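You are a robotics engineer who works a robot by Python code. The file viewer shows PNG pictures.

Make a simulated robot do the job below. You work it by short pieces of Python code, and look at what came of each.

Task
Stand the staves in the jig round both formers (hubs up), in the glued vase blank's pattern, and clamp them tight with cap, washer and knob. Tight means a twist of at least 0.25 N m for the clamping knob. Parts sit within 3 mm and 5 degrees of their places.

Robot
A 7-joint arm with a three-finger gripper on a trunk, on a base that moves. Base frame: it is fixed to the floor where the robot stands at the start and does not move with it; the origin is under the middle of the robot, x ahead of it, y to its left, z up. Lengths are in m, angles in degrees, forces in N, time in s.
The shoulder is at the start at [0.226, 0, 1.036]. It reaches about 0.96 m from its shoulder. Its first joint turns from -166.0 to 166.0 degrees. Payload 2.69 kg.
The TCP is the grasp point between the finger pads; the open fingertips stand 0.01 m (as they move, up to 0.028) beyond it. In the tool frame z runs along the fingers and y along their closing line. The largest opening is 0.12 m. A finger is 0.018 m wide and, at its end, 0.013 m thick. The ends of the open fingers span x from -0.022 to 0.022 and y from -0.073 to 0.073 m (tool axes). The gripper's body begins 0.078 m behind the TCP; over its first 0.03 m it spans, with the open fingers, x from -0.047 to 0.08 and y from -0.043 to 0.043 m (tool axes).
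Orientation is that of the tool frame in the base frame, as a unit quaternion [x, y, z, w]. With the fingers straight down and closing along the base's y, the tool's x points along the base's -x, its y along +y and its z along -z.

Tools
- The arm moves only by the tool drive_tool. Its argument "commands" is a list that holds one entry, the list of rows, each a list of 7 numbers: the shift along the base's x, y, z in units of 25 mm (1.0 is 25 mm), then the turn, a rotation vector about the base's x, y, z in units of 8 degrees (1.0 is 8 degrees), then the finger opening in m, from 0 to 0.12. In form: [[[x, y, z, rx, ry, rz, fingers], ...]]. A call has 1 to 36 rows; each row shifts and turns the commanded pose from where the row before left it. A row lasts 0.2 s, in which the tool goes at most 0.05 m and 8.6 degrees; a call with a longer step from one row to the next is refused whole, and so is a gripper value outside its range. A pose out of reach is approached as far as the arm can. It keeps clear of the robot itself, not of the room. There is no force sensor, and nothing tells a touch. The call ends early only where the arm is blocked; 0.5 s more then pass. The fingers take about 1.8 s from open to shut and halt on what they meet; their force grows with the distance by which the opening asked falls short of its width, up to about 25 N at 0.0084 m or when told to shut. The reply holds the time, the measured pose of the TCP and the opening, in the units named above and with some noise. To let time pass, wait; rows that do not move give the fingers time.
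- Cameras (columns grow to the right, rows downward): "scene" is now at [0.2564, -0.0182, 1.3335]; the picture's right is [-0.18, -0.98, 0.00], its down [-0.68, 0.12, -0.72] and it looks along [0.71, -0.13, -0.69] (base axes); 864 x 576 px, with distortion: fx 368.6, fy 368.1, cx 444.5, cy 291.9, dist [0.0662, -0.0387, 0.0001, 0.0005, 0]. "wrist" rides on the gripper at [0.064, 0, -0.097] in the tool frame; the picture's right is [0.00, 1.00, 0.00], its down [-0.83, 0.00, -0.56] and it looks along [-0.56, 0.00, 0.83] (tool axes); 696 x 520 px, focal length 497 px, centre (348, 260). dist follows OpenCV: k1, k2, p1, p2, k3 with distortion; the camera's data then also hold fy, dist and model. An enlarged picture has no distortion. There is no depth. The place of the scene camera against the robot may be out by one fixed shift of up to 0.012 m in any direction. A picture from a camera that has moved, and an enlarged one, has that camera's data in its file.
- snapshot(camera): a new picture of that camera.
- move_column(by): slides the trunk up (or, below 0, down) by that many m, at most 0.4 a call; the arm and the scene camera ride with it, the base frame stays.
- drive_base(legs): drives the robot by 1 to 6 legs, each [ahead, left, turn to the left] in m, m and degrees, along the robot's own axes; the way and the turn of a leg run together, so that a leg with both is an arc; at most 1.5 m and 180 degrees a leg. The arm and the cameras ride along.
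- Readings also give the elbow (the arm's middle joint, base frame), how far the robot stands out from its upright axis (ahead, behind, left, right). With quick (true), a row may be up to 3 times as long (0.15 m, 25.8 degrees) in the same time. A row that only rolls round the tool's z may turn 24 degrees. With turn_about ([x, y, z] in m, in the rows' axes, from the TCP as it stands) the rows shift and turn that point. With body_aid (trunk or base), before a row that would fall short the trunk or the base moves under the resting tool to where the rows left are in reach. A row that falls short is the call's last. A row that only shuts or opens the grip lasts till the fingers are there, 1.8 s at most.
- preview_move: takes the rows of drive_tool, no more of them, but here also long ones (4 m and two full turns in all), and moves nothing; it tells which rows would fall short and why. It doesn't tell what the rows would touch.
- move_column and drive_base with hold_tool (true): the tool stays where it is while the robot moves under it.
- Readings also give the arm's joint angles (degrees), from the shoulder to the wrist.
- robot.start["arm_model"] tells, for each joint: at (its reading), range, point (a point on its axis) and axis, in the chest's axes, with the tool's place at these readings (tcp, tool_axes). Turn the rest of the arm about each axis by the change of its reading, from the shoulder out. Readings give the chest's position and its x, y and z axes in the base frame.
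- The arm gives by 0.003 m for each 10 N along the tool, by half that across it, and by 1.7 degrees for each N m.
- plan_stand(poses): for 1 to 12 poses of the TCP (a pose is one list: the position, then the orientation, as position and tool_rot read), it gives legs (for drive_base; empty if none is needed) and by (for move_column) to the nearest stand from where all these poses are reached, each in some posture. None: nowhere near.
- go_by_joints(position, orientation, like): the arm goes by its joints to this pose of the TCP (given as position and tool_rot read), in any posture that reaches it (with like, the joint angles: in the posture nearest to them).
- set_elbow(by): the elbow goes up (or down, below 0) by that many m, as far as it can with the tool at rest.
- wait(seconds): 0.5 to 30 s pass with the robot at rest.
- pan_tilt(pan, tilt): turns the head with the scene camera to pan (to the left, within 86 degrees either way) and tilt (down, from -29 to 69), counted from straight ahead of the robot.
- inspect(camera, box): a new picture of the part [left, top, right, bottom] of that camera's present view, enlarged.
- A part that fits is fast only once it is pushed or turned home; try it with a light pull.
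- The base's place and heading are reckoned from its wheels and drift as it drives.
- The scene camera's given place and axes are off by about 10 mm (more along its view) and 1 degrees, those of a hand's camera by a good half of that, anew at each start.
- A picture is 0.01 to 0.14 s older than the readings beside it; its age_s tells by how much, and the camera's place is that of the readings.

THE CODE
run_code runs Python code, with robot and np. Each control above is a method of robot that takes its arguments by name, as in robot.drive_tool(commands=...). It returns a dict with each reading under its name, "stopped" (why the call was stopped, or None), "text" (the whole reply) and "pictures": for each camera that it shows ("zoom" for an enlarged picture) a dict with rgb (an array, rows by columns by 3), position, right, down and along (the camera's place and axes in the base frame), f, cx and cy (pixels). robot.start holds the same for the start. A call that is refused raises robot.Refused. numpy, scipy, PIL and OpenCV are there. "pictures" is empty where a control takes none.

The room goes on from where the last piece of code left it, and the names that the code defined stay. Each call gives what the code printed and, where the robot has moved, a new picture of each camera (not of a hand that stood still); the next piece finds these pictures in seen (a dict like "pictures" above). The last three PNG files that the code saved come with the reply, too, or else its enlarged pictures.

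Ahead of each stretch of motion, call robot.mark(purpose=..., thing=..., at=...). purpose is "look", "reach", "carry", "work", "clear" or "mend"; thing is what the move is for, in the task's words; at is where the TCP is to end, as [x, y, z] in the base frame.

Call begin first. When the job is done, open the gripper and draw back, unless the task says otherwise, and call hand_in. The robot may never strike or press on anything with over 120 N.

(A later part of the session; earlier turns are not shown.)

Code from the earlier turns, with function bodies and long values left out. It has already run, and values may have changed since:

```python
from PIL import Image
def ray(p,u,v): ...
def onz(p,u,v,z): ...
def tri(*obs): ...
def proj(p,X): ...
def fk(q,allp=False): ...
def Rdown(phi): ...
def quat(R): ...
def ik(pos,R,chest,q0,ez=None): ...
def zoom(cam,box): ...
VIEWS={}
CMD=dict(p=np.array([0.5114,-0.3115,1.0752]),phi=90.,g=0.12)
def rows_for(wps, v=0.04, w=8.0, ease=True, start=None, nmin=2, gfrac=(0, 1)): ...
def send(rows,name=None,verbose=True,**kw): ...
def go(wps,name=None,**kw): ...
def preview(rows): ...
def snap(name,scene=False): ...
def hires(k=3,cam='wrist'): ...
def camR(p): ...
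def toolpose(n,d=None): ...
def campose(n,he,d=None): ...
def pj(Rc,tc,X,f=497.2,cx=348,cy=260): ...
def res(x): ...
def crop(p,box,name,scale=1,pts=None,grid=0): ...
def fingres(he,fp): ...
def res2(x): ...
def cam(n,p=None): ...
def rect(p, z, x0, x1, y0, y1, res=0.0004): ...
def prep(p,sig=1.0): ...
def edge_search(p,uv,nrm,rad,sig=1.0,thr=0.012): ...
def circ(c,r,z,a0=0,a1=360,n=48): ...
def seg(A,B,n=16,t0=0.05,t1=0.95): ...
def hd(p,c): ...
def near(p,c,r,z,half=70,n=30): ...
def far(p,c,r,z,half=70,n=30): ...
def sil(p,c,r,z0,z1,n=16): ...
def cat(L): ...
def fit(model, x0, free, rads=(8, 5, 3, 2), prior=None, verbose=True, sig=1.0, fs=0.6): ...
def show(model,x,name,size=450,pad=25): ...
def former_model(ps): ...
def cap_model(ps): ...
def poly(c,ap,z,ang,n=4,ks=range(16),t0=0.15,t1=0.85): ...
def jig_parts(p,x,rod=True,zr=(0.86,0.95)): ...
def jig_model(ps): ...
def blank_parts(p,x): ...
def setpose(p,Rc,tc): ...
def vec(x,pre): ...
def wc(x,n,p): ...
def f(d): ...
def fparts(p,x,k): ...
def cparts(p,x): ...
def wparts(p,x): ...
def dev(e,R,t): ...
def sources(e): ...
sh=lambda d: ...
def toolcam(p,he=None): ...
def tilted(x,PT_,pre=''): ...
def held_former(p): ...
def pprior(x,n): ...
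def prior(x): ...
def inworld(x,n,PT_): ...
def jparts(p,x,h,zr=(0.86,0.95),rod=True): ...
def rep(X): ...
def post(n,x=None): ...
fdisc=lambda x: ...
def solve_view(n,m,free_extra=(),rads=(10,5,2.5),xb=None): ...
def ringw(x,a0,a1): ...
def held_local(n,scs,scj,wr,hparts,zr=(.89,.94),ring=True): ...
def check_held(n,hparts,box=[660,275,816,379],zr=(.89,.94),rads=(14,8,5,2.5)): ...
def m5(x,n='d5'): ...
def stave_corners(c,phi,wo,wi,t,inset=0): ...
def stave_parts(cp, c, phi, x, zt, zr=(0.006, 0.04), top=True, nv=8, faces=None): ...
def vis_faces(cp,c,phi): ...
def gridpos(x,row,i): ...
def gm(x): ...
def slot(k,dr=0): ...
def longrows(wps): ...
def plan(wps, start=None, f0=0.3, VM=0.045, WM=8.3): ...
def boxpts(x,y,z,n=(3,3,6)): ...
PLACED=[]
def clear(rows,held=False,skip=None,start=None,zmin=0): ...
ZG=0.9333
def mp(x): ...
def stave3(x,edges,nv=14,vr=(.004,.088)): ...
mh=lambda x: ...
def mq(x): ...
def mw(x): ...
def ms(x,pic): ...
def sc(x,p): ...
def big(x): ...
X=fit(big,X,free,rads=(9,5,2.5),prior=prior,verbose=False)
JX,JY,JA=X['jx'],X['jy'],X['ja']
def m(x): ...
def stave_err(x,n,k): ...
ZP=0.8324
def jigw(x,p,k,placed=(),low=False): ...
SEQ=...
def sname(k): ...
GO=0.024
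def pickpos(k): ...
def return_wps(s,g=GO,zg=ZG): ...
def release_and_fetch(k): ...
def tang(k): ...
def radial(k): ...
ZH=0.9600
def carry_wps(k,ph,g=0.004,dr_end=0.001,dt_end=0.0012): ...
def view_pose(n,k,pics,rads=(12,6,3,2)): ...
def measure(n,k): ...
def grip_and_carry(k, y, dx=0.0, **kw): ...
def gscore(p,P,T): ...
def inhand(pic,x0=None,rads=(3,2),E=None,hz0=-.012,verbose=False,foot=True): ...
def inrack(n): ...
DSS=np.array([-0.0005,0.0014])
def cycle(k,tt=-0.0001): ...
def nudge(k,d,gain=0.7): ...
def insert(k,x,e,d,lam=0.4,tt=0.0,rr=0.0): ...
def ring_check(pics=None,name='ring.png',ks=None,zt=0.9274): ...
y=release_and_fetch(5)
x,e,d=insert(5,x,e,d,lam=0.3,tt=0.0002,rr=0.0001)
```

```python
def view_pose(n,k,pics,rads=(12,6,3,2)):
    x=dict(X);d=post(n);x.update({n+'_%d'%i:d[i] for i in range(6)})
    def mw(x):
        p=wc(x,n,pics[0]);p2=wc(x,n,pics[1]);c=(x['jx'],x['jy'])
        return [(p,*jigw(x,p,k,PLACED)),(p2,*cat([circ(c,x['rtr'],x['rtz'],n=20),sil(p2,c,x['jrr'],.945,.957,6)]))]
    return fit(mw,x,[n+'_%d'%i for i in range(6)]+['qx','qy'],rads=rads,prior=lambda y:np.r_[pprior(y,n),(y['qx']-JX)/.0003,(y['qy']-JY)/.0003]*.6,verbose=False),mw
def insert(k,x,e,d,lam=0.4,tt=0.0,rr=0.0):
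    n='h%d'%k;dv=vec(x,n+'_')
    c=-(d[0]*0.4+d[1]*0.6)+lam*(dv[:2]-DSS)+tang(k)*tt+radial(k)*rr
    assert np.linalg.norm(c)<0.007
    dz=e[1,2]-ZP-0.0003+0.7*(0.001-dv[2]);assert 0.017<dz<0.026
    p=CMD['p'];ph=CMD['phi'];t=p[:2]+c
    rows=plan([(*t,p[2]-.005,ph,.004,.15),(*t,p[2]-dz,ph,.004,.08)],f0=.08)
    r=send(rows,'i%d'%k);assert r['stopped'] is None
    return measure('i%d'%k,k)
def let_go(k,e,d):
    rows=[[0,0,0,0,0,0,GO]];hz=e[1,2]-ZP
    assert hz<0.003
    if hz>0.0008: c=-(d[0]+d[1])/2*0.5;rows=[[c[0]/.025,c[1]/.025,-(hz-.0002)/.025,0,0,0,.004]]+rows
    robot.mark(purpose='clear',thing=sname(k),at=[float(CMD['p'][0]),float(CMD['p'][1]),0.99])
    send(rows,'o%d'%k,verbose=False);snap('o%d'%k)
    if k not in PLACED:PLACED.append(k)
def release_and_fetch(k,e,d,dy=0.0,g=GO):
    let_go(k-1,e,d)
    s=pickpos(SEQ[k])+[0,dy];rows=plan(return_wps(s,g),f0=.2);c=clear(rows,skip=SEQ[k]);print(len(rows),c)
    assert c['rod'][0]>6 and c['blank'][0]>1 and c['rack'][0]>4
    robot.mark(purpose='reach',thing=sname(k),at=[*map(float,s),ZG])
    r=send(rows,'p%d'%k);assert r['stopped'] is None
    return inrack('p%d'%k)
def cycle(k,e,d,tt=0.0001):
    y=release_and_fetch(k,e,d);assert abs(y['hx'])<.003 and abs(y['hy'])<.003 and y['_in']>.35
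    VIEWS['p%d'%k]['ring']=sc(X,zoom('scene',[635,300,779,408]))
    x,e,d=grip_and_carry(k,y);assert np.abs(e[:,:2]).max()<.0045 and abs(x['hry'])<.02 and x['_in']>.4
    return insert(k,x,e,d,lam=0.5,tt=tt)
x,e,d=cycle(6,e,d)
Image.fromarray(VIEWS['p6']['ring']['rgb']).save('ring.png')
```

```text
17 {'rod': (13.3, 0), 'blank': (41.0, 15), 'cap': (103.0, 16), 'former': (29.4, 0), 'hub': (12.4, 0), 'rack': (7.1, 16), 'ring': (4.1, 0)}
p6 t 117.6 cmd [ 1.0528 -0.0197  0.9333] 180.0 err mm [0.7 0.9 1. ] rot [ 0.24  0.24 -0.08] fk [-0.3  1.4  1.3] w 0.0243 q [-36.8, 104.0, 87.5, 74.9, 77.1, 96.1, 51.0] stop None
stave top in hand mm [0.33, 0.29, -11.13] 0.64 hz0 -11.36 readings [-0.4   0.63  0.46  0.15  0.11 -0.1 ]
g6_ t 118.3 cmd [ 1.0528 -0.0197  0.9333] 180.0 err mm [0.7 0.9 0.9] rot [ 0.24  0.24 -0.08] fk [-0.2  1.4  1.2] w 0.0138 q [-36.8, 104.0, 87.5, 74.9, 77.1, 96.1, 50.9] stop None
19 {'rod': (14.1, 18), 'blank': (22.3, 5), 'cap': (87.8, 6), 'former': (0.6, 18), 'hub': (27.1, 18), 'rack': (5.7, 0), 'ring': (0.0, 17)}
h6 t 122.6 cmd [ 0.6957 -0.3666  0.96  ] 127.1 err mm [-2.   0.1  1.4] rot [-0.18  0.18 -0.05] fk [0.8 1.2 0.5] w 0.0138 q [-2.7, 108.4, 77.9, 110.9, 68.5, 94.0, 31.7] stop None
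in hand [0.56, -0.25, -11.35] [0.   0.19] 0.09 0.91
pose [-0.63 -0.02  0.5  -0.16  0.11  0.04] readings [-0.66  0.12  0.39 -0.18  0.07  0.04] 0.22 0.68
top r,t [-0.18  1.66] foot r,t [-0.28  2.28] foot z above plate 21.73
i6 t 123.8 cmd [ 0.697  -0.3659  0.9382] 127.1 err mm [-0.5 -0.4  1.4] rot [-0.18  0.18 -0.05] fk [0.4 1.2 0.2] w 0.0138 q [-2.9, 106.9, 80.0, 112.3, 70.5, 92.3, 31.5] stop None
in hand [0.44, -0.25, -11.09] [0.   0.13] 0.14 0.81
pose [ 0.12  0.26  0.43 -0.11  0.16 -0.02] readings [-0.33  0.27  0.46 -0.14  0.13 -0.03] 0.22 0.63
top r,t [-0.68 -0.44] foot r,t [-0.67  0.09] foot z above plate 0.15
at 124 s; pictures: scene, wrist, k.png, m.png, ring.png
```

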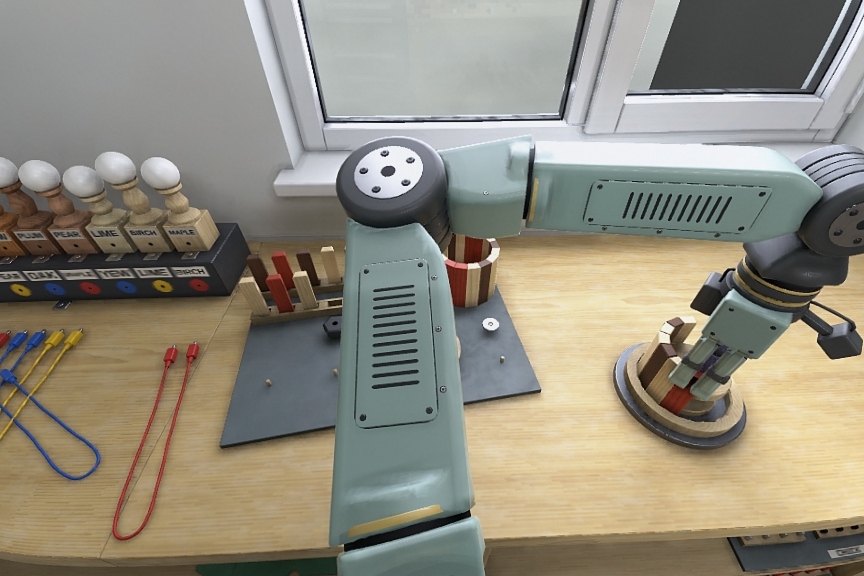

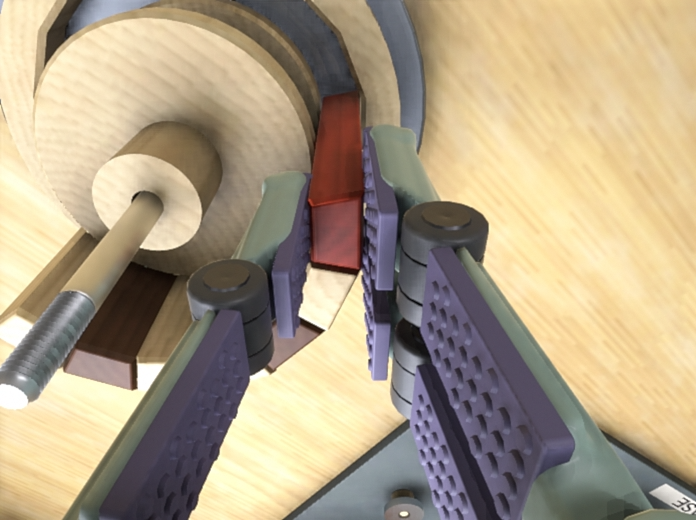

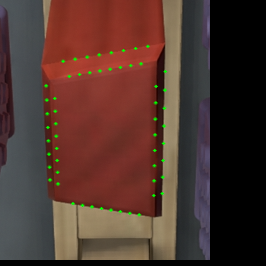

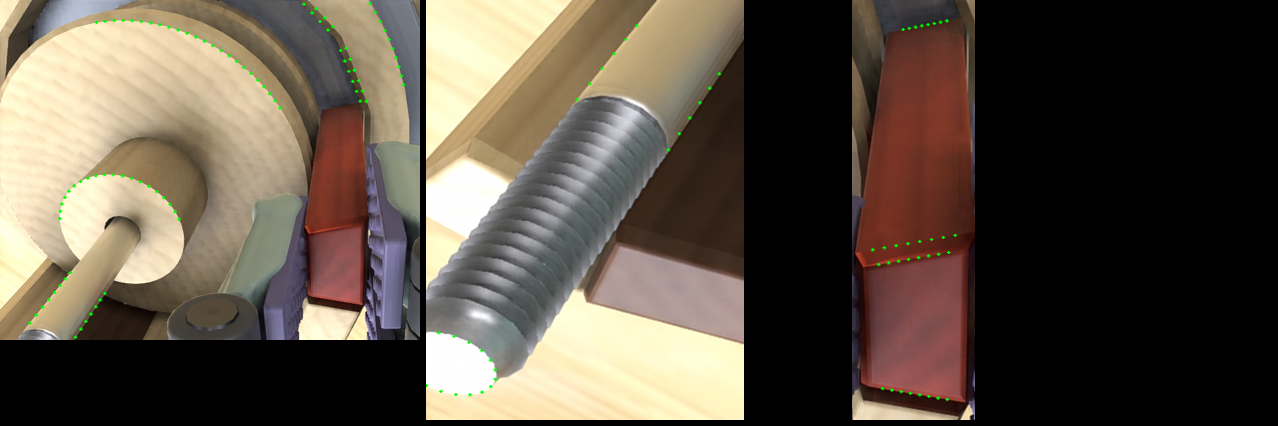

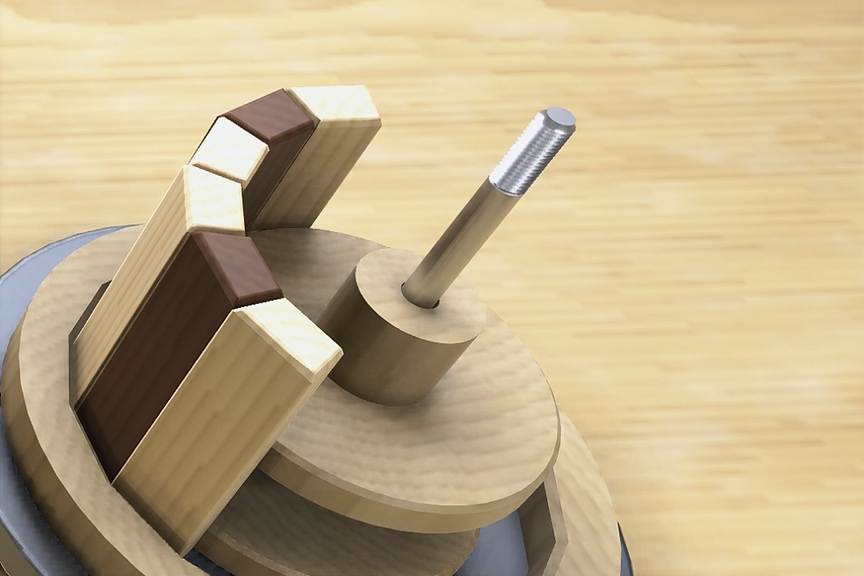

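```python
y=release_and_fetch(7,e,d,dy=0.0008,g=0.0208);assert abs(y['hx'])<.003 and abs(y['hy'])<.003 and y['_in']>.35
Image.fromarray(VIEWS['p7']['pics']['wrist']['rgb']).save('v.png')
y['hx']=0
x,e,d=grip_and_carry(7,y);assert np.abs(e[:,:2]).max()<.0045 and abs(x['hry'])<.02 and x['_in']>.4
x,e,d=insert(7,x,e,d,lam=0.4,tt=0.0001,rr=0.0002)
```

```text
17 {'rod': (13.7, 0), 'blank': (2.1, 16), 'cap': (105.0, 16), 'former': (30.8, 0), 'hub': (14.1, 0), 'rack': (88.0, 16), 'ring': (3.5, 0)}
p7 t 128.5 cmd [ 1.053  -0.0598  0.9333] 180.0 err mm [-0.5 -0.7 -0.1] rot [-0.08  0.24  0.  ] fk [-0.6  2.1 -0.5] w 0.0203 q [-32.4, 101.4, 84.5, 74.1, 80.2, 98.5, 46.9] stop None
stave top in hand mm [0.27, -0.52, -10.81] 0.61 hz0 -10.26 readings [-0.78 -0.06 -0.64 -0.05  0.26  0.02]
g7_ t 129.2 cmd [ 1.053  -0.0598  0.9333] 180.0 err mm [-0.6 -0.9 -0.2] rot [-0.08  0.24  0.  ] fk [-0.3  1.8 -0.5] w 0.0143 q [-32.4, 101.4, 84.5, 74.1, 80.2, 98.4, 46.9] stop None
19 {'rod': (14.4, 18), 'blank': (3.1, 0), 'cap': (99.9, 6), 'former': (0.8, 18), 'hub': (27.3, 18), 'rack': (88.1, 0), 'ring': (0.0, 18)}
h7 t 133.3 cmd [ 0.682  -0.3827  0.96  ] 149.6 err mm [-1.6  0.1  2.3] rot [ 0.36  0.07 -0.15] fk [-1.3  1.4  1.9] w 0.0141 q [0.6, 110.3, 79.3, 109.6, 67.3, 92.9, 7.7] stop None
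in hand [0.45, -0.25, -10.71] [0.   0.02] 0.08 0.78
pose [-2.04  0.67  1.7   0.22  0.03 -0.09] readings [-2.1   0.32  1.43  0.21 -0.01 -0.09] 0.21 0.61
top r,t [1.87 2.09] foot r,t [2.1  1.82] foot z above plate 23.58
i7 t 134.6 cmd [ 0.6838 -0.3824  0.9372] 149.6 err mm [-0.6  0.5  1.6] rot [ 0.31 -0.08 -0.15] fk [-0.2  1.7  0.4] w 0.0141 q [0.4, 108.7, 81.7, 110.9, 69.5, 91.0, 7.6] stop None
in hand [0.43, -0.25, -10.66] [ 0.   -0.02] 0.08 0.94
pose [-0.66  0.53  1.04  0.25 -0.01 -0.12] readings [-1.12  0.31  0.75  0.24 -0.01 -0.13] 0.22 0.59
top r,t [-0.82  0.26] foot r,t [-0.62 -0.13] foot z above plate 0.18
at 135 s; pictures: scene, wrist, k.png, v.png, m.png
```

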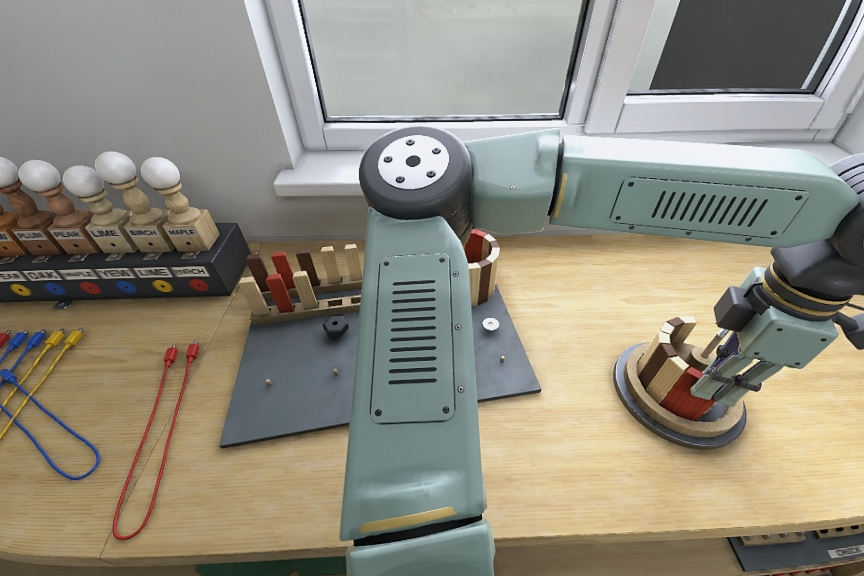

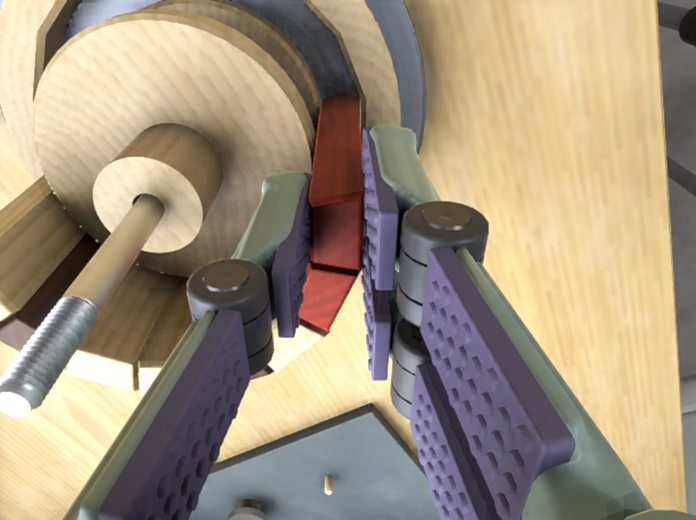

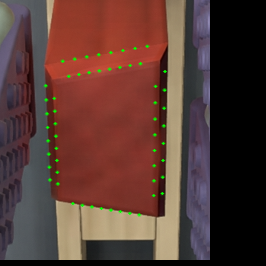

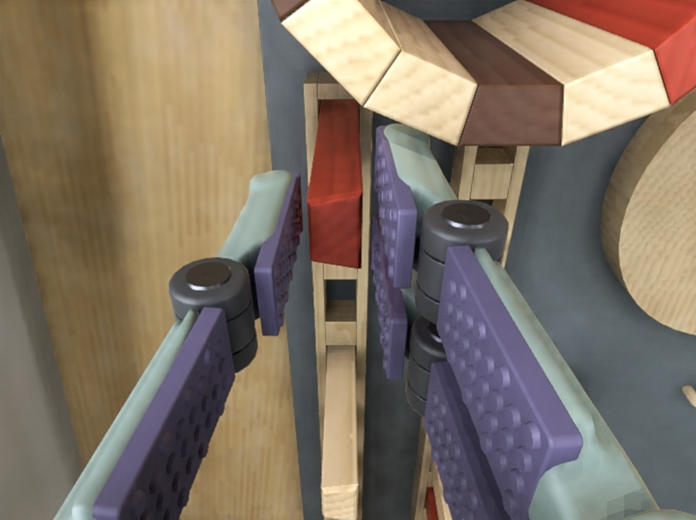

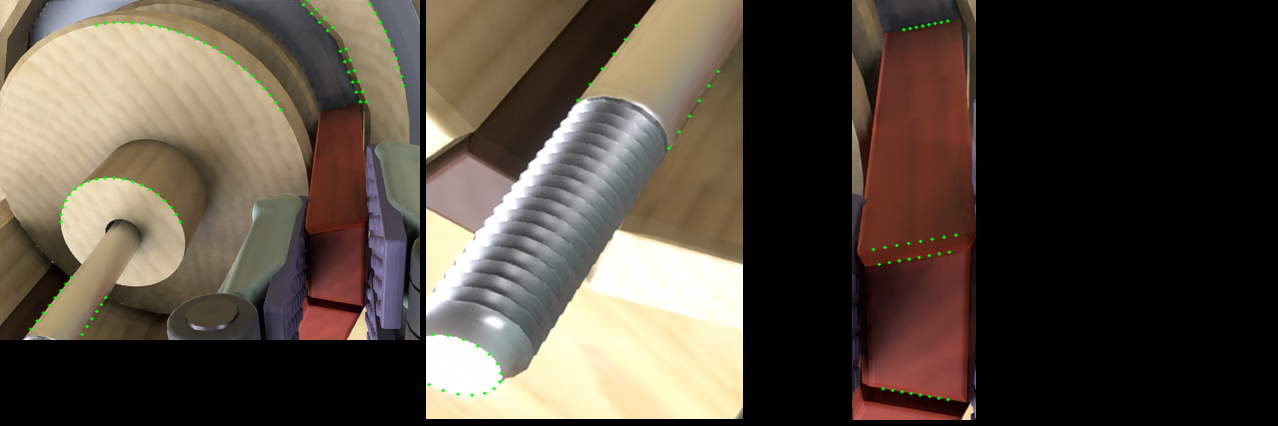

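```python
def cycle(k,e,d,tt=0.0001,rr=0.0004):
    y=release_and_fetch(k,e,d);assert abs(y['hx'])<.003 and abs(y['hy'])<.003 and y['_in']>.35
    VIEWS['p%d'%k]['ring']=sc(X,zoom('scene',[640,305,790,417]));Image.fromarray(VIEWS['p%d'%k]['ring']['rgb']).save('ring.png')
    x,e,d=grip_and_carry(k,y);assert np.abs(e[:,:2]).max()<.0045 and abs(x['hry'])<.02 and x['_in']>.4
    return insert(k,x,e,d,lam=0.5,tt=tt,rr=rr)
x,e,d=cycle(8,e,d)
```

```text
20 {'rod': (12.8, 1), 'blank': (72.0, 12), 'cap': (115.1, 19), 'former': (29.6, 0), 'hub': (12.0, 0), 'rack': (9.4, 19), 'ring': (3.7, 0)}
p8 t 139.8 cmd [1.0524 0.0622 0.9333] 180.0 err mm [-0.5  1.3 -0.3] rot [ 0.32 -0.   -0.24] fk [-1.3  3.3 -0.1] w 0.0247 q [-44.3, 102.0, 85.1, 74.4, 79.9, 97.9, 58.8] stop None
stave top in hand mm [-0.34, -0.68, -10.87] 0.57 hz0 -10.87 readings [-0.72  1.55 -0.03  0.25 -0.06 -0.2 ]
g8_ t 140.6 cmd [1.0524 0.0622 0.9333] 180.0 err mm [-0.4  1.1 -0.5] rot [ 0.32 -0.   -0.24] fk [-1.   3.1 -0.1] w 0.0138 q [-44.3, 102.0, 85.1, 74.4, 79.9, 97.8, 58.8] stop None
21 {'rod': (14.9, 20), 'blank': (35.8, 7), 'cap': (77.9, 7), 'former': (1.3, 20), 'hub': (27.6, 20), 'rack': (8.7, 0), 'ring': (0.1, 20)}
h8 t 145.2 cmd [ 0.6755 -0.4029  0.96  ] 172.1 err mm [-0.6  0.   0.4] rot [ 0.01  0.16 -0.  ] fk [-0.8  0.1  0.3] w 0.0138 q [4.5, 108.5, 79.5, 106.6, 69.1, 94.3, -15.7] stop None
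in hand [-0.12, -0.25, -10.7] [0.   0.25] 0.12 0.97
pose [-0.65 -0.34  0.44  0.01  0.14 -0.08] readings [-0.86 -0.51  0.12  0.03  0.11 -0.08] 0.22 0.67
top r,t [0.8  2.98] foot r,t [1.04 3.4 ] foot z above plate 22.32
i8 t 146.5 cmd [ 0.6763 -0.4008  0.9376] 172.1 err mm [-1.1 -0.6  0.8] rot [ 0.09  0.08 -0.  ] fk [-0.3 -0.   0.9] w 0.0138 q [4.0, 107.1, 81.4, 108.3, 71.0, 92.5, -16.2] stop None
in hand [-0.18, -0.25, -10.6] [0.   0.13] 0.24 0.94
pose [-0.43 -0.4   0.39  0.07  0.1  -0.06] readings [-0.63 -0.32  0.35  0.08  0.08 -0.06] 0.18 0.55
top r,t [-0.03  0.8 ] foot r,t [0.15 0.92] foot z above plate -0.04
at 147 s; pictures: scene, wrist, k.png, ring.png, m.png
```

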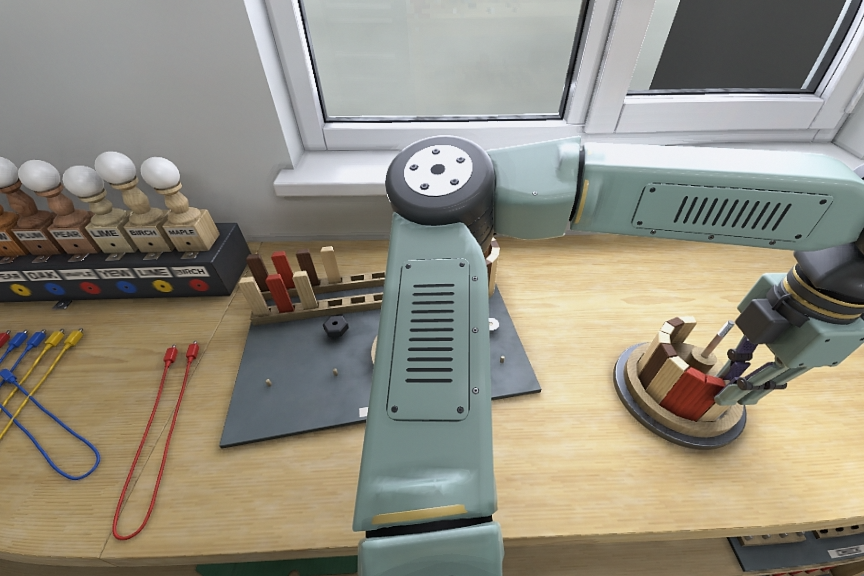

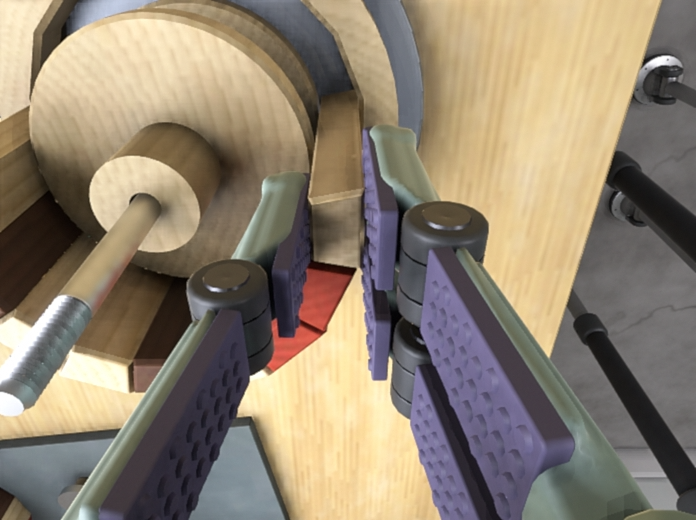

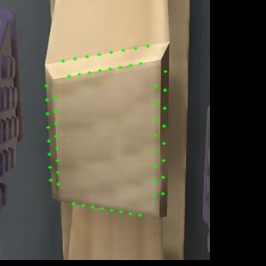

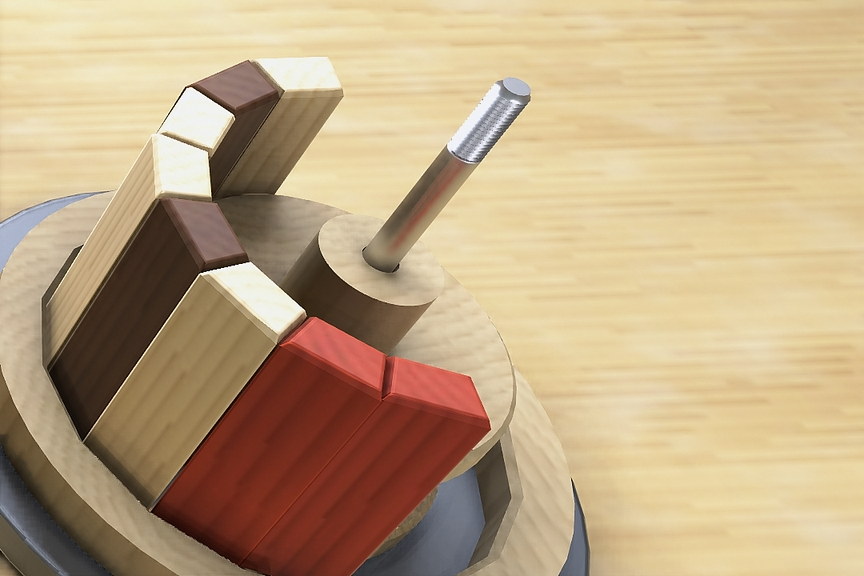

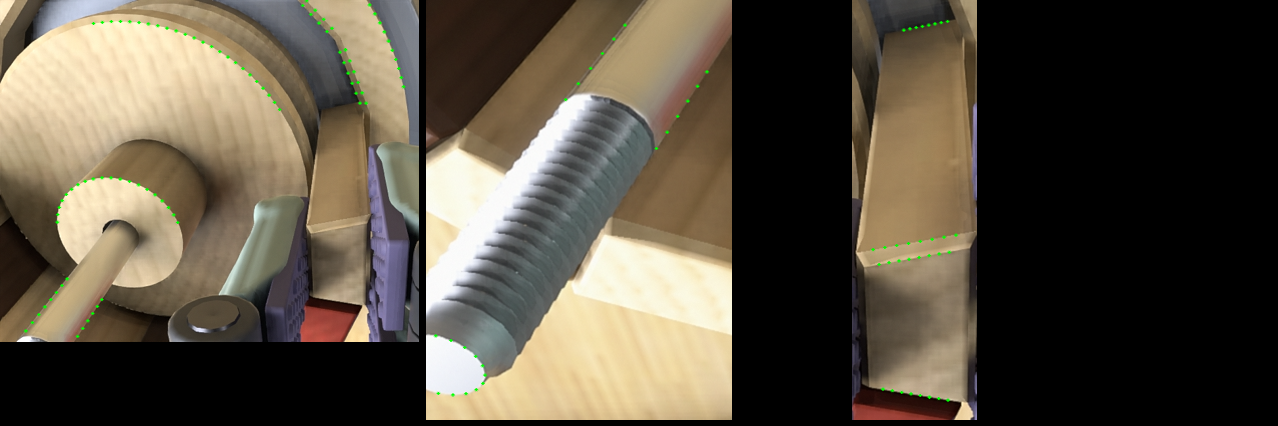

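```python
DSS=np.array([-0.0006,0.0003]);RO=np.array([-0.0007,0.0003])
def cycle(k,e,d,tt=0.0001,rr=0.0003):
    y=release_and_fetch(k,e,d);assert abs(y['hx'])<.003 and abs(y['hy'])<.003 and y['_in']>.35
    VIEWS['p%d'%k]['ring']=sc(X,zoom('scene',[640,305,790,417]));Image.fromarray(VIEWS['p%d'%k]['ring']['rgb']).save('ring.png')
    x,e,d=grip_and_carry(k,y);assert np.abs(e[:,:2]).max()<.0045 and abs(x['hry'])<.02 and x['_in']>.4
    return insert(k,x,e,d,lam=0.4,tt=tt,rr=rr)
x,e,d=cycle(9,e,d)
```

```text
22 {'rod': (14.0, 1), 'blank': (87.1, 12), 'cap': (123.2, 14), 'former': (30.0, 0), 'hub': (13.3, 0), 'rack': (7.1, 21), 'ring': (4.9, 0)}
p9 t 152.2 cmd [1.052  0.1441 0.9333] 180.0 err mm [-1.6  2.1  1.2] rot [ 0.16 -0.   -0.16] fk [-2.4  4.8  1.2] w 0.0247 q [-49.8, 101.2, 84.7, 70.4, 81.3, 98.7, 68.3] stop None
stave top in hand mm [0.06, -0.76, -11.08] 0.64 hz0 -11.11 readings [-1.54  1.78  0.21  0.15 -0.02 -0.11]
g9_ t 152.9 cmd [1.052  0.1441 0.9333] 180.0 err mm [-1.5  2.1  1. ] rot [ 0.16 -0.   -0.16] fk [-2.3  4.9  1.1] w 0.0144 q [-49.8, 101.2, 84.7, 70.4, 81.3, 98.7, 68.3] stop None
23 {'rod': (14.8, 22), 'blank': (61.2, 9), 'cap': (78.9, 7), 'former': (1.2, 22), 'hub': (27.5, 22), 'rack': (4.8, 3), 'ring': (0.0, 21)}
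h9 t 157.8 cmd [ 0.6775 -0.423   0.96  ] 194.6 err mm [-1.1  0.4  0.2] rot [ 0.05  0.25 -0.09] fk [-1.6  1.7  0.2] w 0.0144 q [7.1, 110.0, 81.9, 103.1, 68.5, 92.9, -36.8] stop None
in hand [0.16, -0.25, -11.25] [0.   0.15] 0.1 0.72
pose [-1.14  1.2  -0.28  0.02  0.17 -0.1 ] readings [-1.23  0.64 -0.47  0.02  0.18 -0.11] 0.21 0.53
top r,t [0.97 0.04] foot r,t [1.24 0.18] foot z above plate 21.06
i9 t 159.2 cmd [ 0.6781 -0.4224  0.9383] 194.6 err mm [-2.3 -0.3  1. ] rot [ 0.07  0.09 -0.09] fk [-2.4  0.6  1.2] w 0.0139 q [7.1, 108.7, 83.7, 104.4, 70.2, 91.1, -37.3] stop None
in hand [0.03, -0.25, -10.94] [0.  0.1] 0.08 0.94
pose [-1.09  0.26  0.34 -0.01  0.14 -0.12] readings [-1.71 -0.22  0.4  -0.01  0.13 -0.12] 0.2 0.52
top r,t [0.45 0.68] foot r,t [0.68 0.79] foot z above plate 0.34
at 159 s; pictures: scene, wrist, k.png, ring.png, m.png
```

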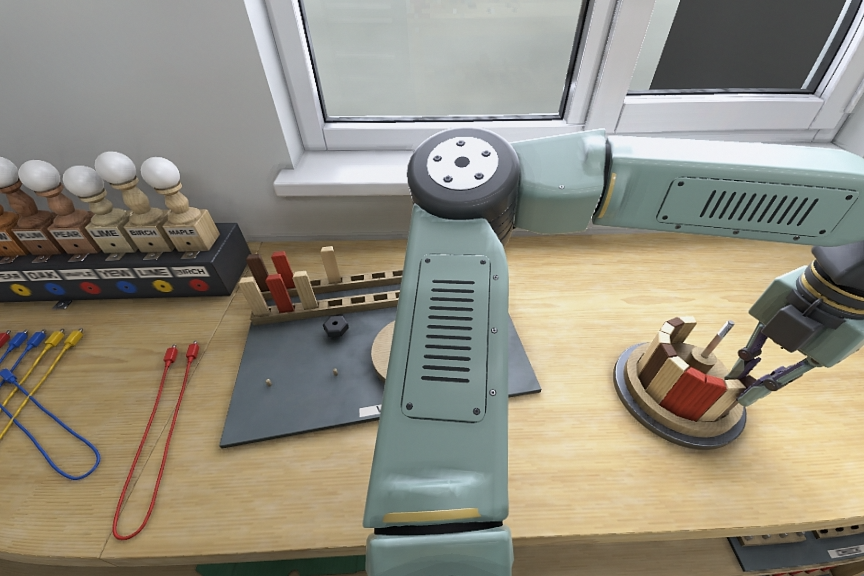

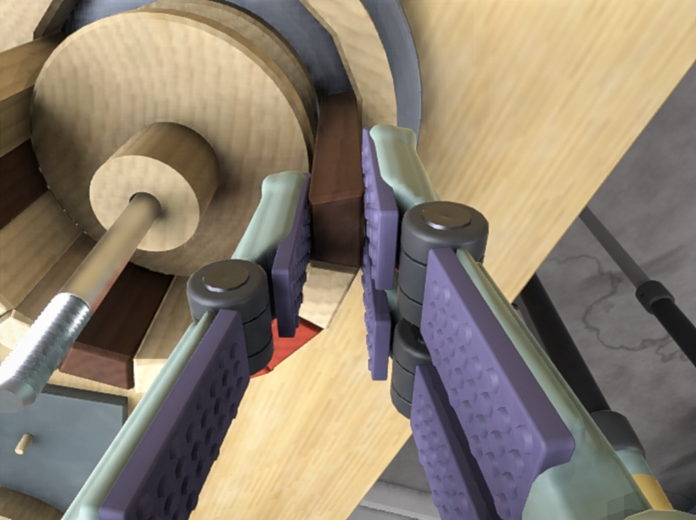

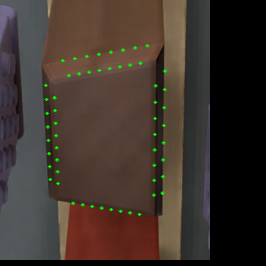

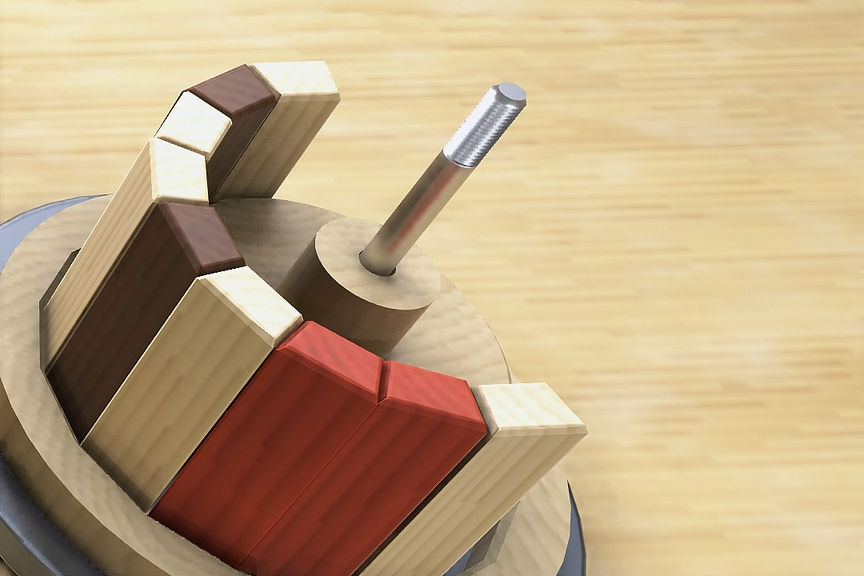

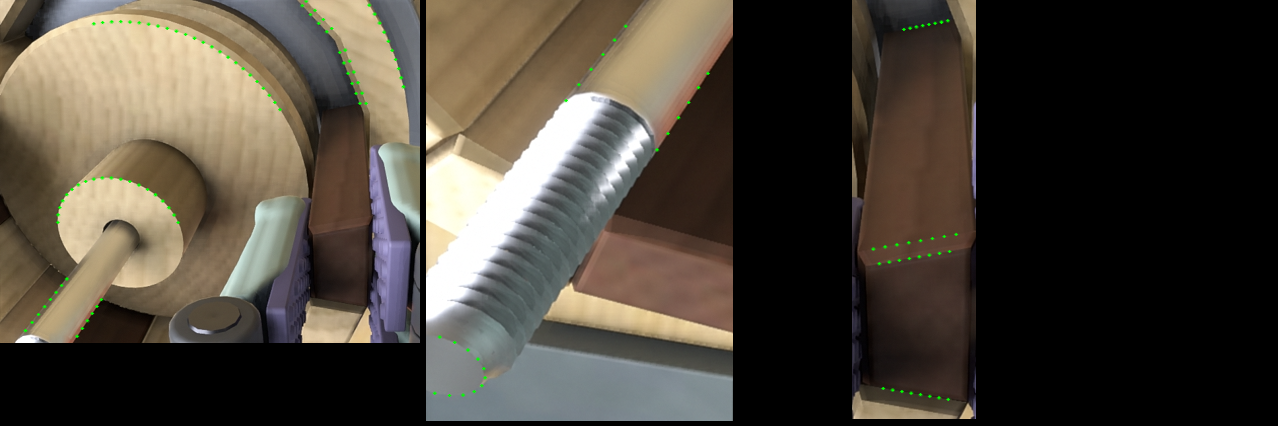

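```python
def carry_wps(k,ph,g=0.004,dr_end=0.001,dt_end=0.002):
    p=CMD['p'];e=slot(k,dr_end)+tang(k)*dt_end-RO;dph=ph-180
    top=slot(k,0.014)+tang(k)*dt_end*2.5-RO;S=p[:2]
    d=top-S;L=np.linalg.norm(d);u=d/L;J=np.array([JX,JY]);t=(J-S)@u;side=np.array([-u[1],u[0]]);off=(top-J)@side
    mids=[]
    if t<L and abs(off)<0.045:
        sg=1 if off>=0 else -1;mids=[(t/L,J+side*sg*0.047)]
    w=[(*S,p[2]+0.03,180,g,.7),(*(S+u*0.004),1.031,180+0.06*dph,g,1),(*(S+u*0.045),1.053,180+0.18*dph,g,1)]
    if mids:
        f,m=mids[0];w+=[(*(S+(m-S)*0.6),1.055,180+0.55*dph,g,1),(*m,1.054,180+0.86*dph,g,1)]
    else: w+=[(*(top-u*0.05),1.054,180+0.86*dph,g,1)]
    w+=[(*top,1.04,180+0.985*dph,g,.8),(*(slot(k,0.007)+tang(k)*dt_end*1.8-RO),0.99,ph,g,.6),(*e,ZH,ph,g,.12)]
    return w
x,e,d=cycle(10,e,d,tt=-0.0002,rr=0.0001)
```

```text
21 {'rod': (13.8, 1), 'blank': (77.6, 12), 'cap': (122.6, 14), 'former': (30.9, 0), 'hub': (13.3, 0), 'rack': (31.0, 20), 'ring': (4.8, 0)}
p10 t 164.4 cmd [1.0522 0.1032 0.9333] 180.0 err mm [ 0.7 -0.8  0.7] rot [-0.16  0.    0.  ] fk [ 0.5  1.7 -0.1] w 0.0243 q [-46.8, 99.5, 82.2, 72.4, 83.0, 100.1, 62.9] stop None
stave top in hand mm [1.37, 1.37, -10.67] 0.5 hz0 -10.71 readings [ 0.56 -0.3  -0.19 -0.17 -0.03  0.06]
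g10_ t 165.3 cmd [1.0512 0.104  0.9333] 180.0 err mm [-0.2 -0.9  1.3] rot [-0.16  0.    0.  ] fk [-0.4  1.8  0.1] w 0.0141 q [-47.2, 99.5, 82.1, 73.0, 83.0, 100.1, 62.6] stop None
23 {'rod': (15.1, 22), 'blank': (47.7, 8), 'cap': (81.1, 7), 'former': (1.5, 22), 'hub': (27.7, 22), 'rack': (33.4, 0), 'ring': (0.4, 22)}
h10 t 170.4 cmd [ 0.6876 -0.4425  0.96  ] 217.1 err mm [-1.5 -0.2 -0.8] rot [-0.1   0.05 -0.21] fk [-1.   0.7 -0.9] w 0.0141 q [10.1, 108.7, 82.5, 98.4, 70.3, 94.2, -57.6] stop None
in hand [0.78, -0.25, -10.82] [ 0.   -0.14] 0.23 0.72
pose [-1.33  0.41 -1.36 -0.06  0.08 -0.12] readings [-1.58 -0.01 -1.04 -0.07  0.09 -0.12] 0.22 0.57
top r,t [1.2  0.75] foot r,t [1.37 0.53] foot z above plate 20.41
i10 t 171.6 cmd [ 0.6878 -0.4411  0.9382] 217.1 err mm [-1.7  1.1  0.4] rot [-0.1   0.05 -0.21] fk [-0.6  1.4  0.9] w 0.0141 q [9.6, 107.4, 84.0, 100.0, 71.7, 92.5, -58.1] stop None
in hand [0.86, -0.25, -11.0] [ 0.   -0.13] 0.18 0.94
pose [-1.31  0.77  0.6  -0.09  0.11 -0.11] readings [-1.52  0.55  0.52 -0.08  0.1  -0.11] 0.26 0.56
top r,t [-0.02 -0.63] foot r,t [ 0.22 -0.84] foot z above plate 0.42
at 172 s; pictures: scene, wrist, k.png, ring.png, m.png
```

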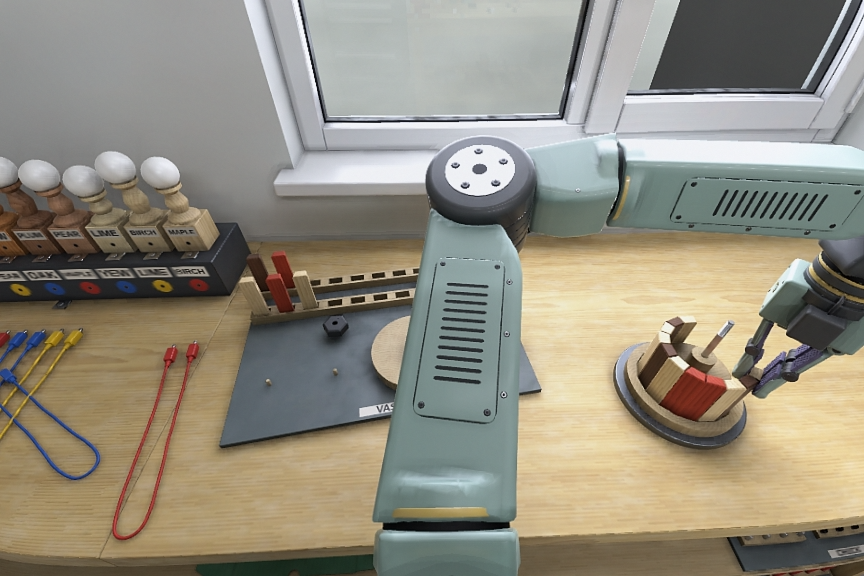

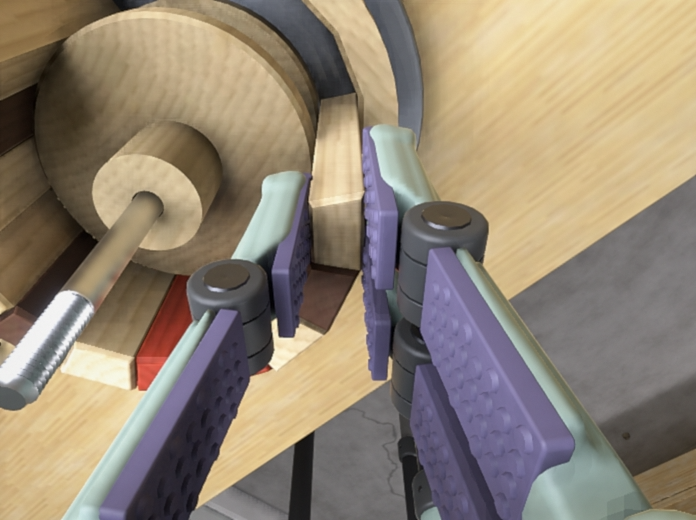

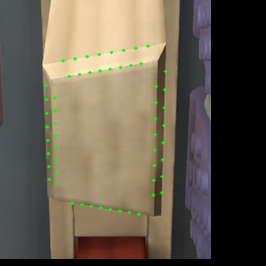

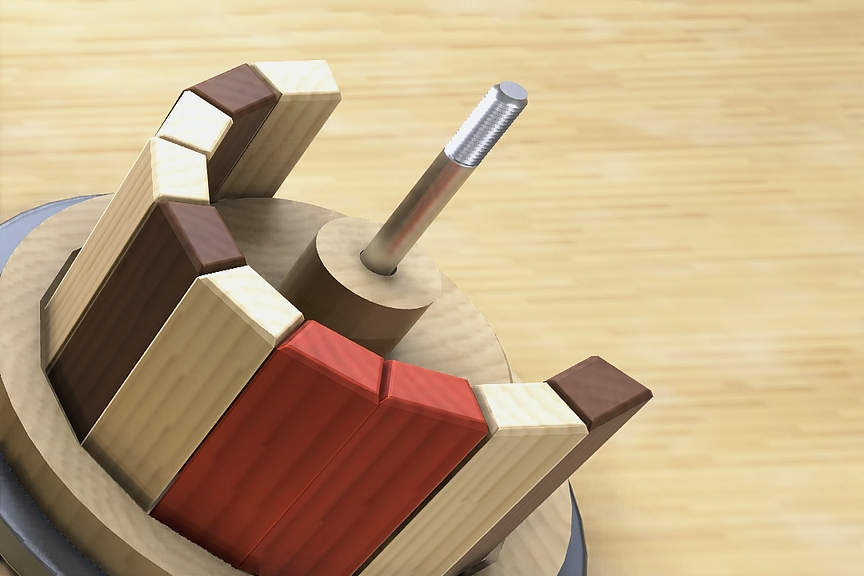

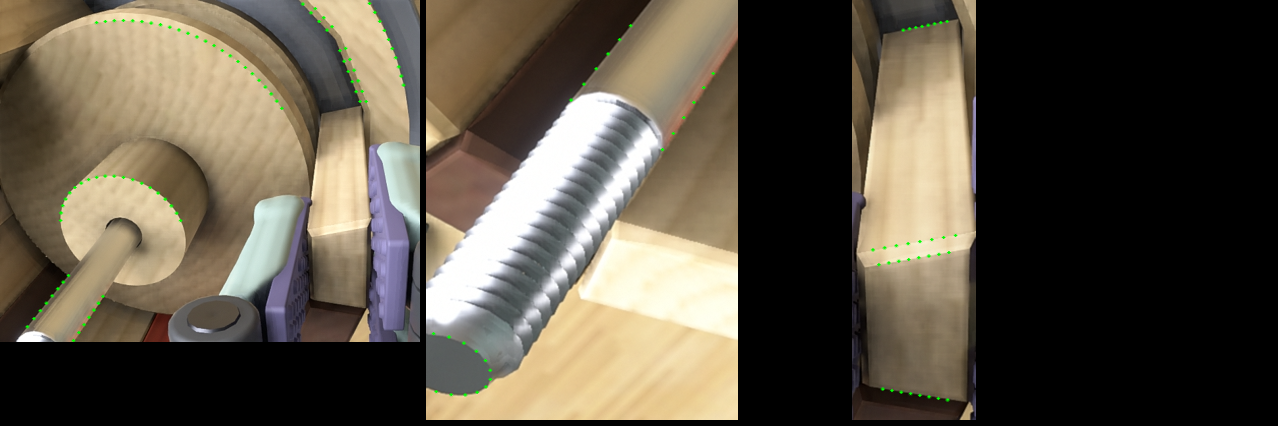

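```python
RO=np.array([-0.001,0.0005]);DSS=np.array([-0.001,0.0006])
x,e,d=cycle(11,e,d,tt=-0.0001,rr=0.0001)
```

```text
22 {'rod': (13.8, 1), 'blank': (99.7, 12), 'cap': (117.5, 21), 'former': (30.6, 0), 'hub': (13.2, 0), 'rack': (9.4, 21), 'ring': (4.7, 0)}
p11 t 177.3 cmd [0.9903 0.1441 0.9333] 180.0 err mm [-2.5  0.5 -0.1] rot [-0.16 -0.16  0.  ] fk [-3.2  1.8  0.2] w 0.0243 q [-60.2, 101.6, 82.5, 87.4, 78.5, 97.7, 61.1] stop None
stave top in hand mm [1.17, -2.13, -10.6] 0.66 hz0 -10.78 readings [-2.7   0.46 -0.12 -0.17 -0.11  0.02]
g11_ t 178.2 cmd [0.9914 0.1448 0.9333] 180.0 err mm [-3.2 -0.1  0.1] rot [-0.16 -0.16  0.  ] fk [-2.7  1.9 -0. ] w 0.0137 q [-60.0, 101.6, 82.6, 87.0, 78.6, 97.7, 61.3] stop None
24 {'rod': (15.5, 23), 'blank': (57.1, 9), 'cap': (80.9, 7), 'former': (1.8, 23), 'hub': (27.9, 23), 'rack': (8.2, 0), 'ring': (0.9, 23)}
h11 t 183.4 cmd [ 0.7043 -0.4562  0.96  ] 239.6 err mm [-0.6  2.   1.5] rot [-0.11  0.03 -0.13] fk [ 1.3  2.8 -1.1] w 0.0137 q [11.4, 108.7, 83.8, 94.1, 70.9, 94.4, -77.0] stop None
in hand [0.36, -0.25, -10.94] [ 0.   -0.14] 0.16 0.88
pose [-0.48  1.33  0.21 -0.09 -0.02 -0.06] readings [-0.51  1.03  0.03 -0.1   0.01 -0.06] 0.19 0.61
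top r,t [-0.22  1.68] foot r,t [-0.11  1.55] foot z above plate 21.85
i11 t 184.7 cmd [ 0.7029 -0.4553  0.9379] 239.6 err mm [-1.3  0.9 -0.4] rot [-0.11  0.03 -0.13] fk [ 0.1  2.5 -1.1] w 0.0137 q [11.2, 107.3, 85.4, 95.9, 72.3, 92.5, -77.8] stop None
in hand [0.32, -0.25, -10.86] [ 0.   -0.16] 0.11 0.94
pose [-0.79  1.31  0.4  -0.11  0.03 -0.1 ] readings [-1.28  0.97 -0.29 -0.09  0.06 -0.1 ] 0.23 0.54
top r,t [-0.14 -0.21] foot r,t [ 0.05 -0.42] foot z above plate 0.02
at 185 s; pictures: scene, wrist, k.png, ring.png, m.png
```

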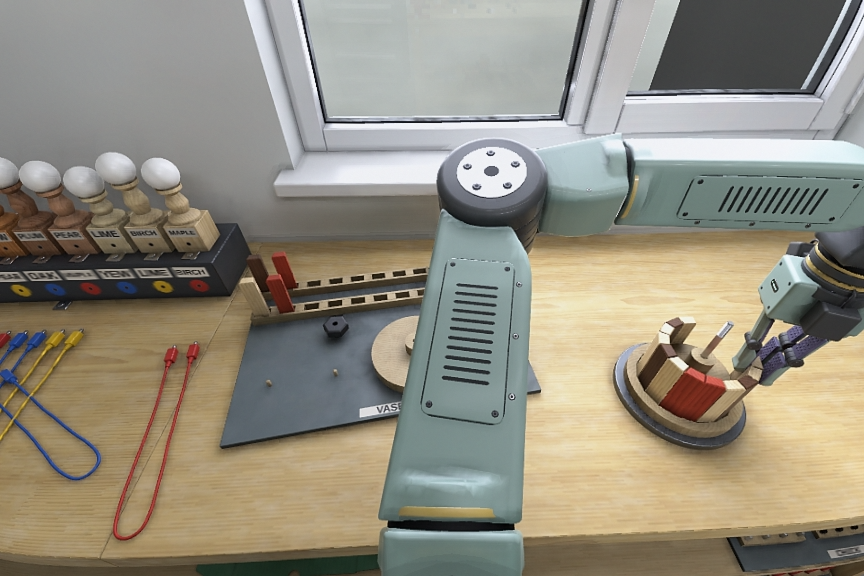

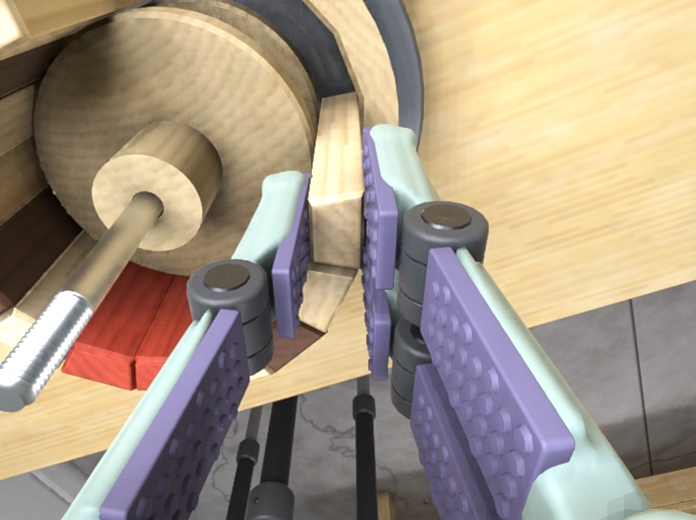

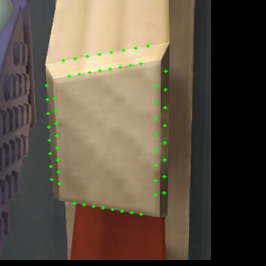

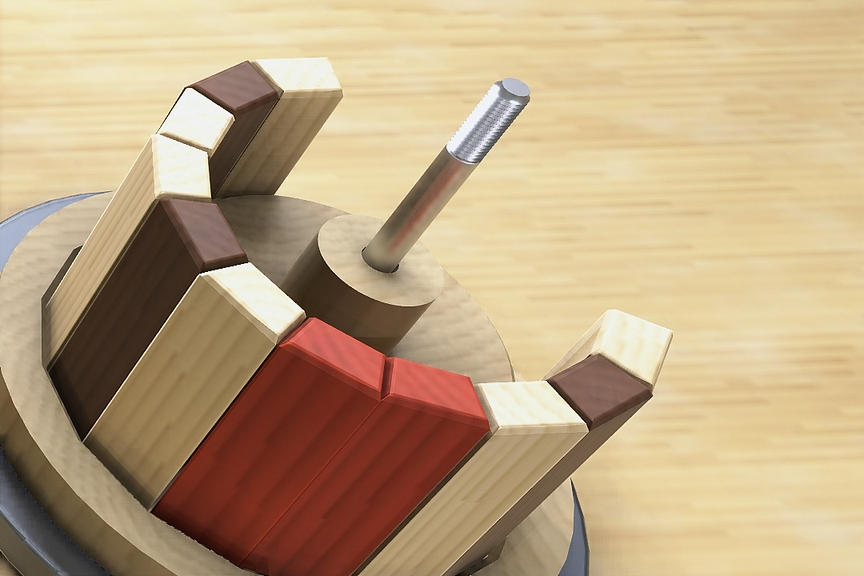

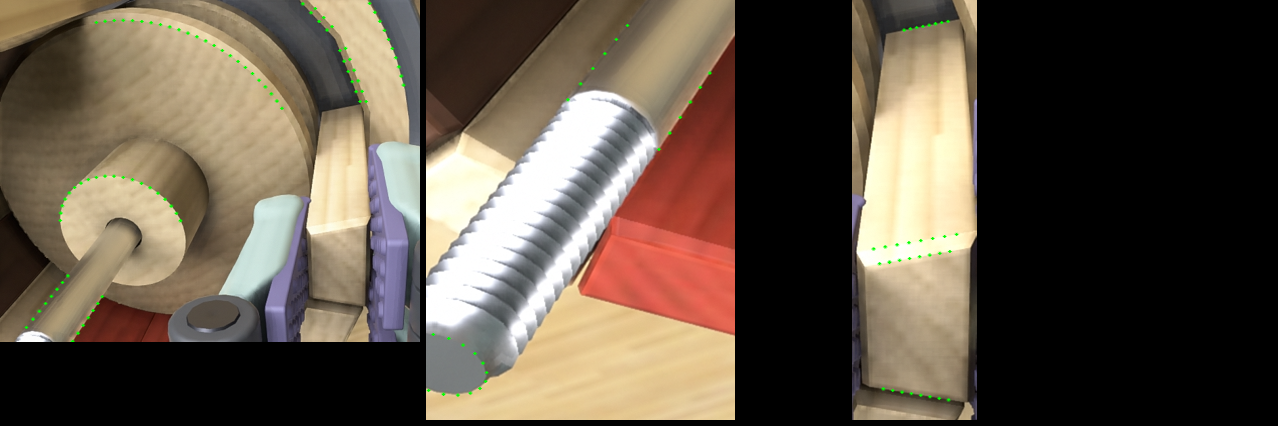

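```python
PO=np.array([0.0012,-0.0011])
x,e,d=cycle(12,e,d,tt=-0.0001,rr=0.0001)
```

```text
24 {'rod': (14.2, 3), 'blank': (93.2, 12), 'cap': (126.8, 15), 'former': (30.4, 0), 'hub': (14.4, 0), 'rack': (7.2, 22), 'ring': (4.3, 0)}
p12 t 190.6 cmd [1.0519 0.2264 0.9333] 180.0 err mm [-1.8  1.5  0.7] rot [ 0.16 -0.    0.  ] fk [-1.7  3.5  1.7] w 0.0244 q [-52.4, 99.5, 82.8, 61.9, 85.0, 100.7, 79.4] stop None
stave top in hand mm [0.24, 0.11, -11.39] 0.66 hz0 -11.73 readings [-0.89  1.27  0.83  0.09 -0.03 -0.04]
g12_ t 191.3 cmd [1.0519 0.2264 0.9333] 180.0 err mm [-1.8  1.6  0.7] rot [ 0.16 -0.    0.  ] fk [-1.7  3.6  1.7] w 0.0145 q [-52.4, 99.5, 82.8, 61.9, 85.0, 100.7, 79.4] stop None
26 {'rod': (15.9, 25), 'blank': (44.0, 11), 'cap': (81.3, 9), 'former': (2.3, 25), 'hub': (28.2, 25), 'rack': (6.1, 0), 'ring': (0.9, 25)}
h12 t 196.9 cmd [ 0.7246 -0.4624  0.96  ] 262.1 err mm [0.2 1.5 0.3] rot [ 0.12  0.11 -0.27] fk [0.2 1.7 0.5] w 0.014 q [11.9, 112.1, 88.2, 90.1, 67.8, 91.8, -94.7] stop None
in hand [0.3, -0.25, -11.7] [0.   0.06] 0.1 0.88
pose [-0.3   1.41  0.96  0.15  0.05 -0.18] readings [-0.4   0.86  0.38  0.13  0.08 -0.18] 0.19 0.53
top r,t [-0.27  2.25] foot r,t [-0.51  2.23] foot z above plate 21.85
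i12 t 198.2 cmd [ 0.7225 -0.4623  0.9384] 262.1 err mm [-1.5 -0.1  2.1] rot [ 0.12  0.11 -0.27] fk [-0.1  0.2  0.3] w 0.014 q [12.0, 110.7, 89.7, 91.6, 69.2, 89.8, -95.6] stop None
in hand [0.28, -0.25, -11.58] [0.   0.08] 0.22 1.0
pose [-0.61  0.06  0.86  0.12  0.05 -0.24] readings [-0.93 -0.54  0.32  0.12  0.08 -0.24] 0.26 0.53
top r,t [1.26 0.05] foot r,t [1.07 0.08] foot z above plate 0.29
at 198 s; pictures: scene, wrist, k.png, ring.png, m.png
```

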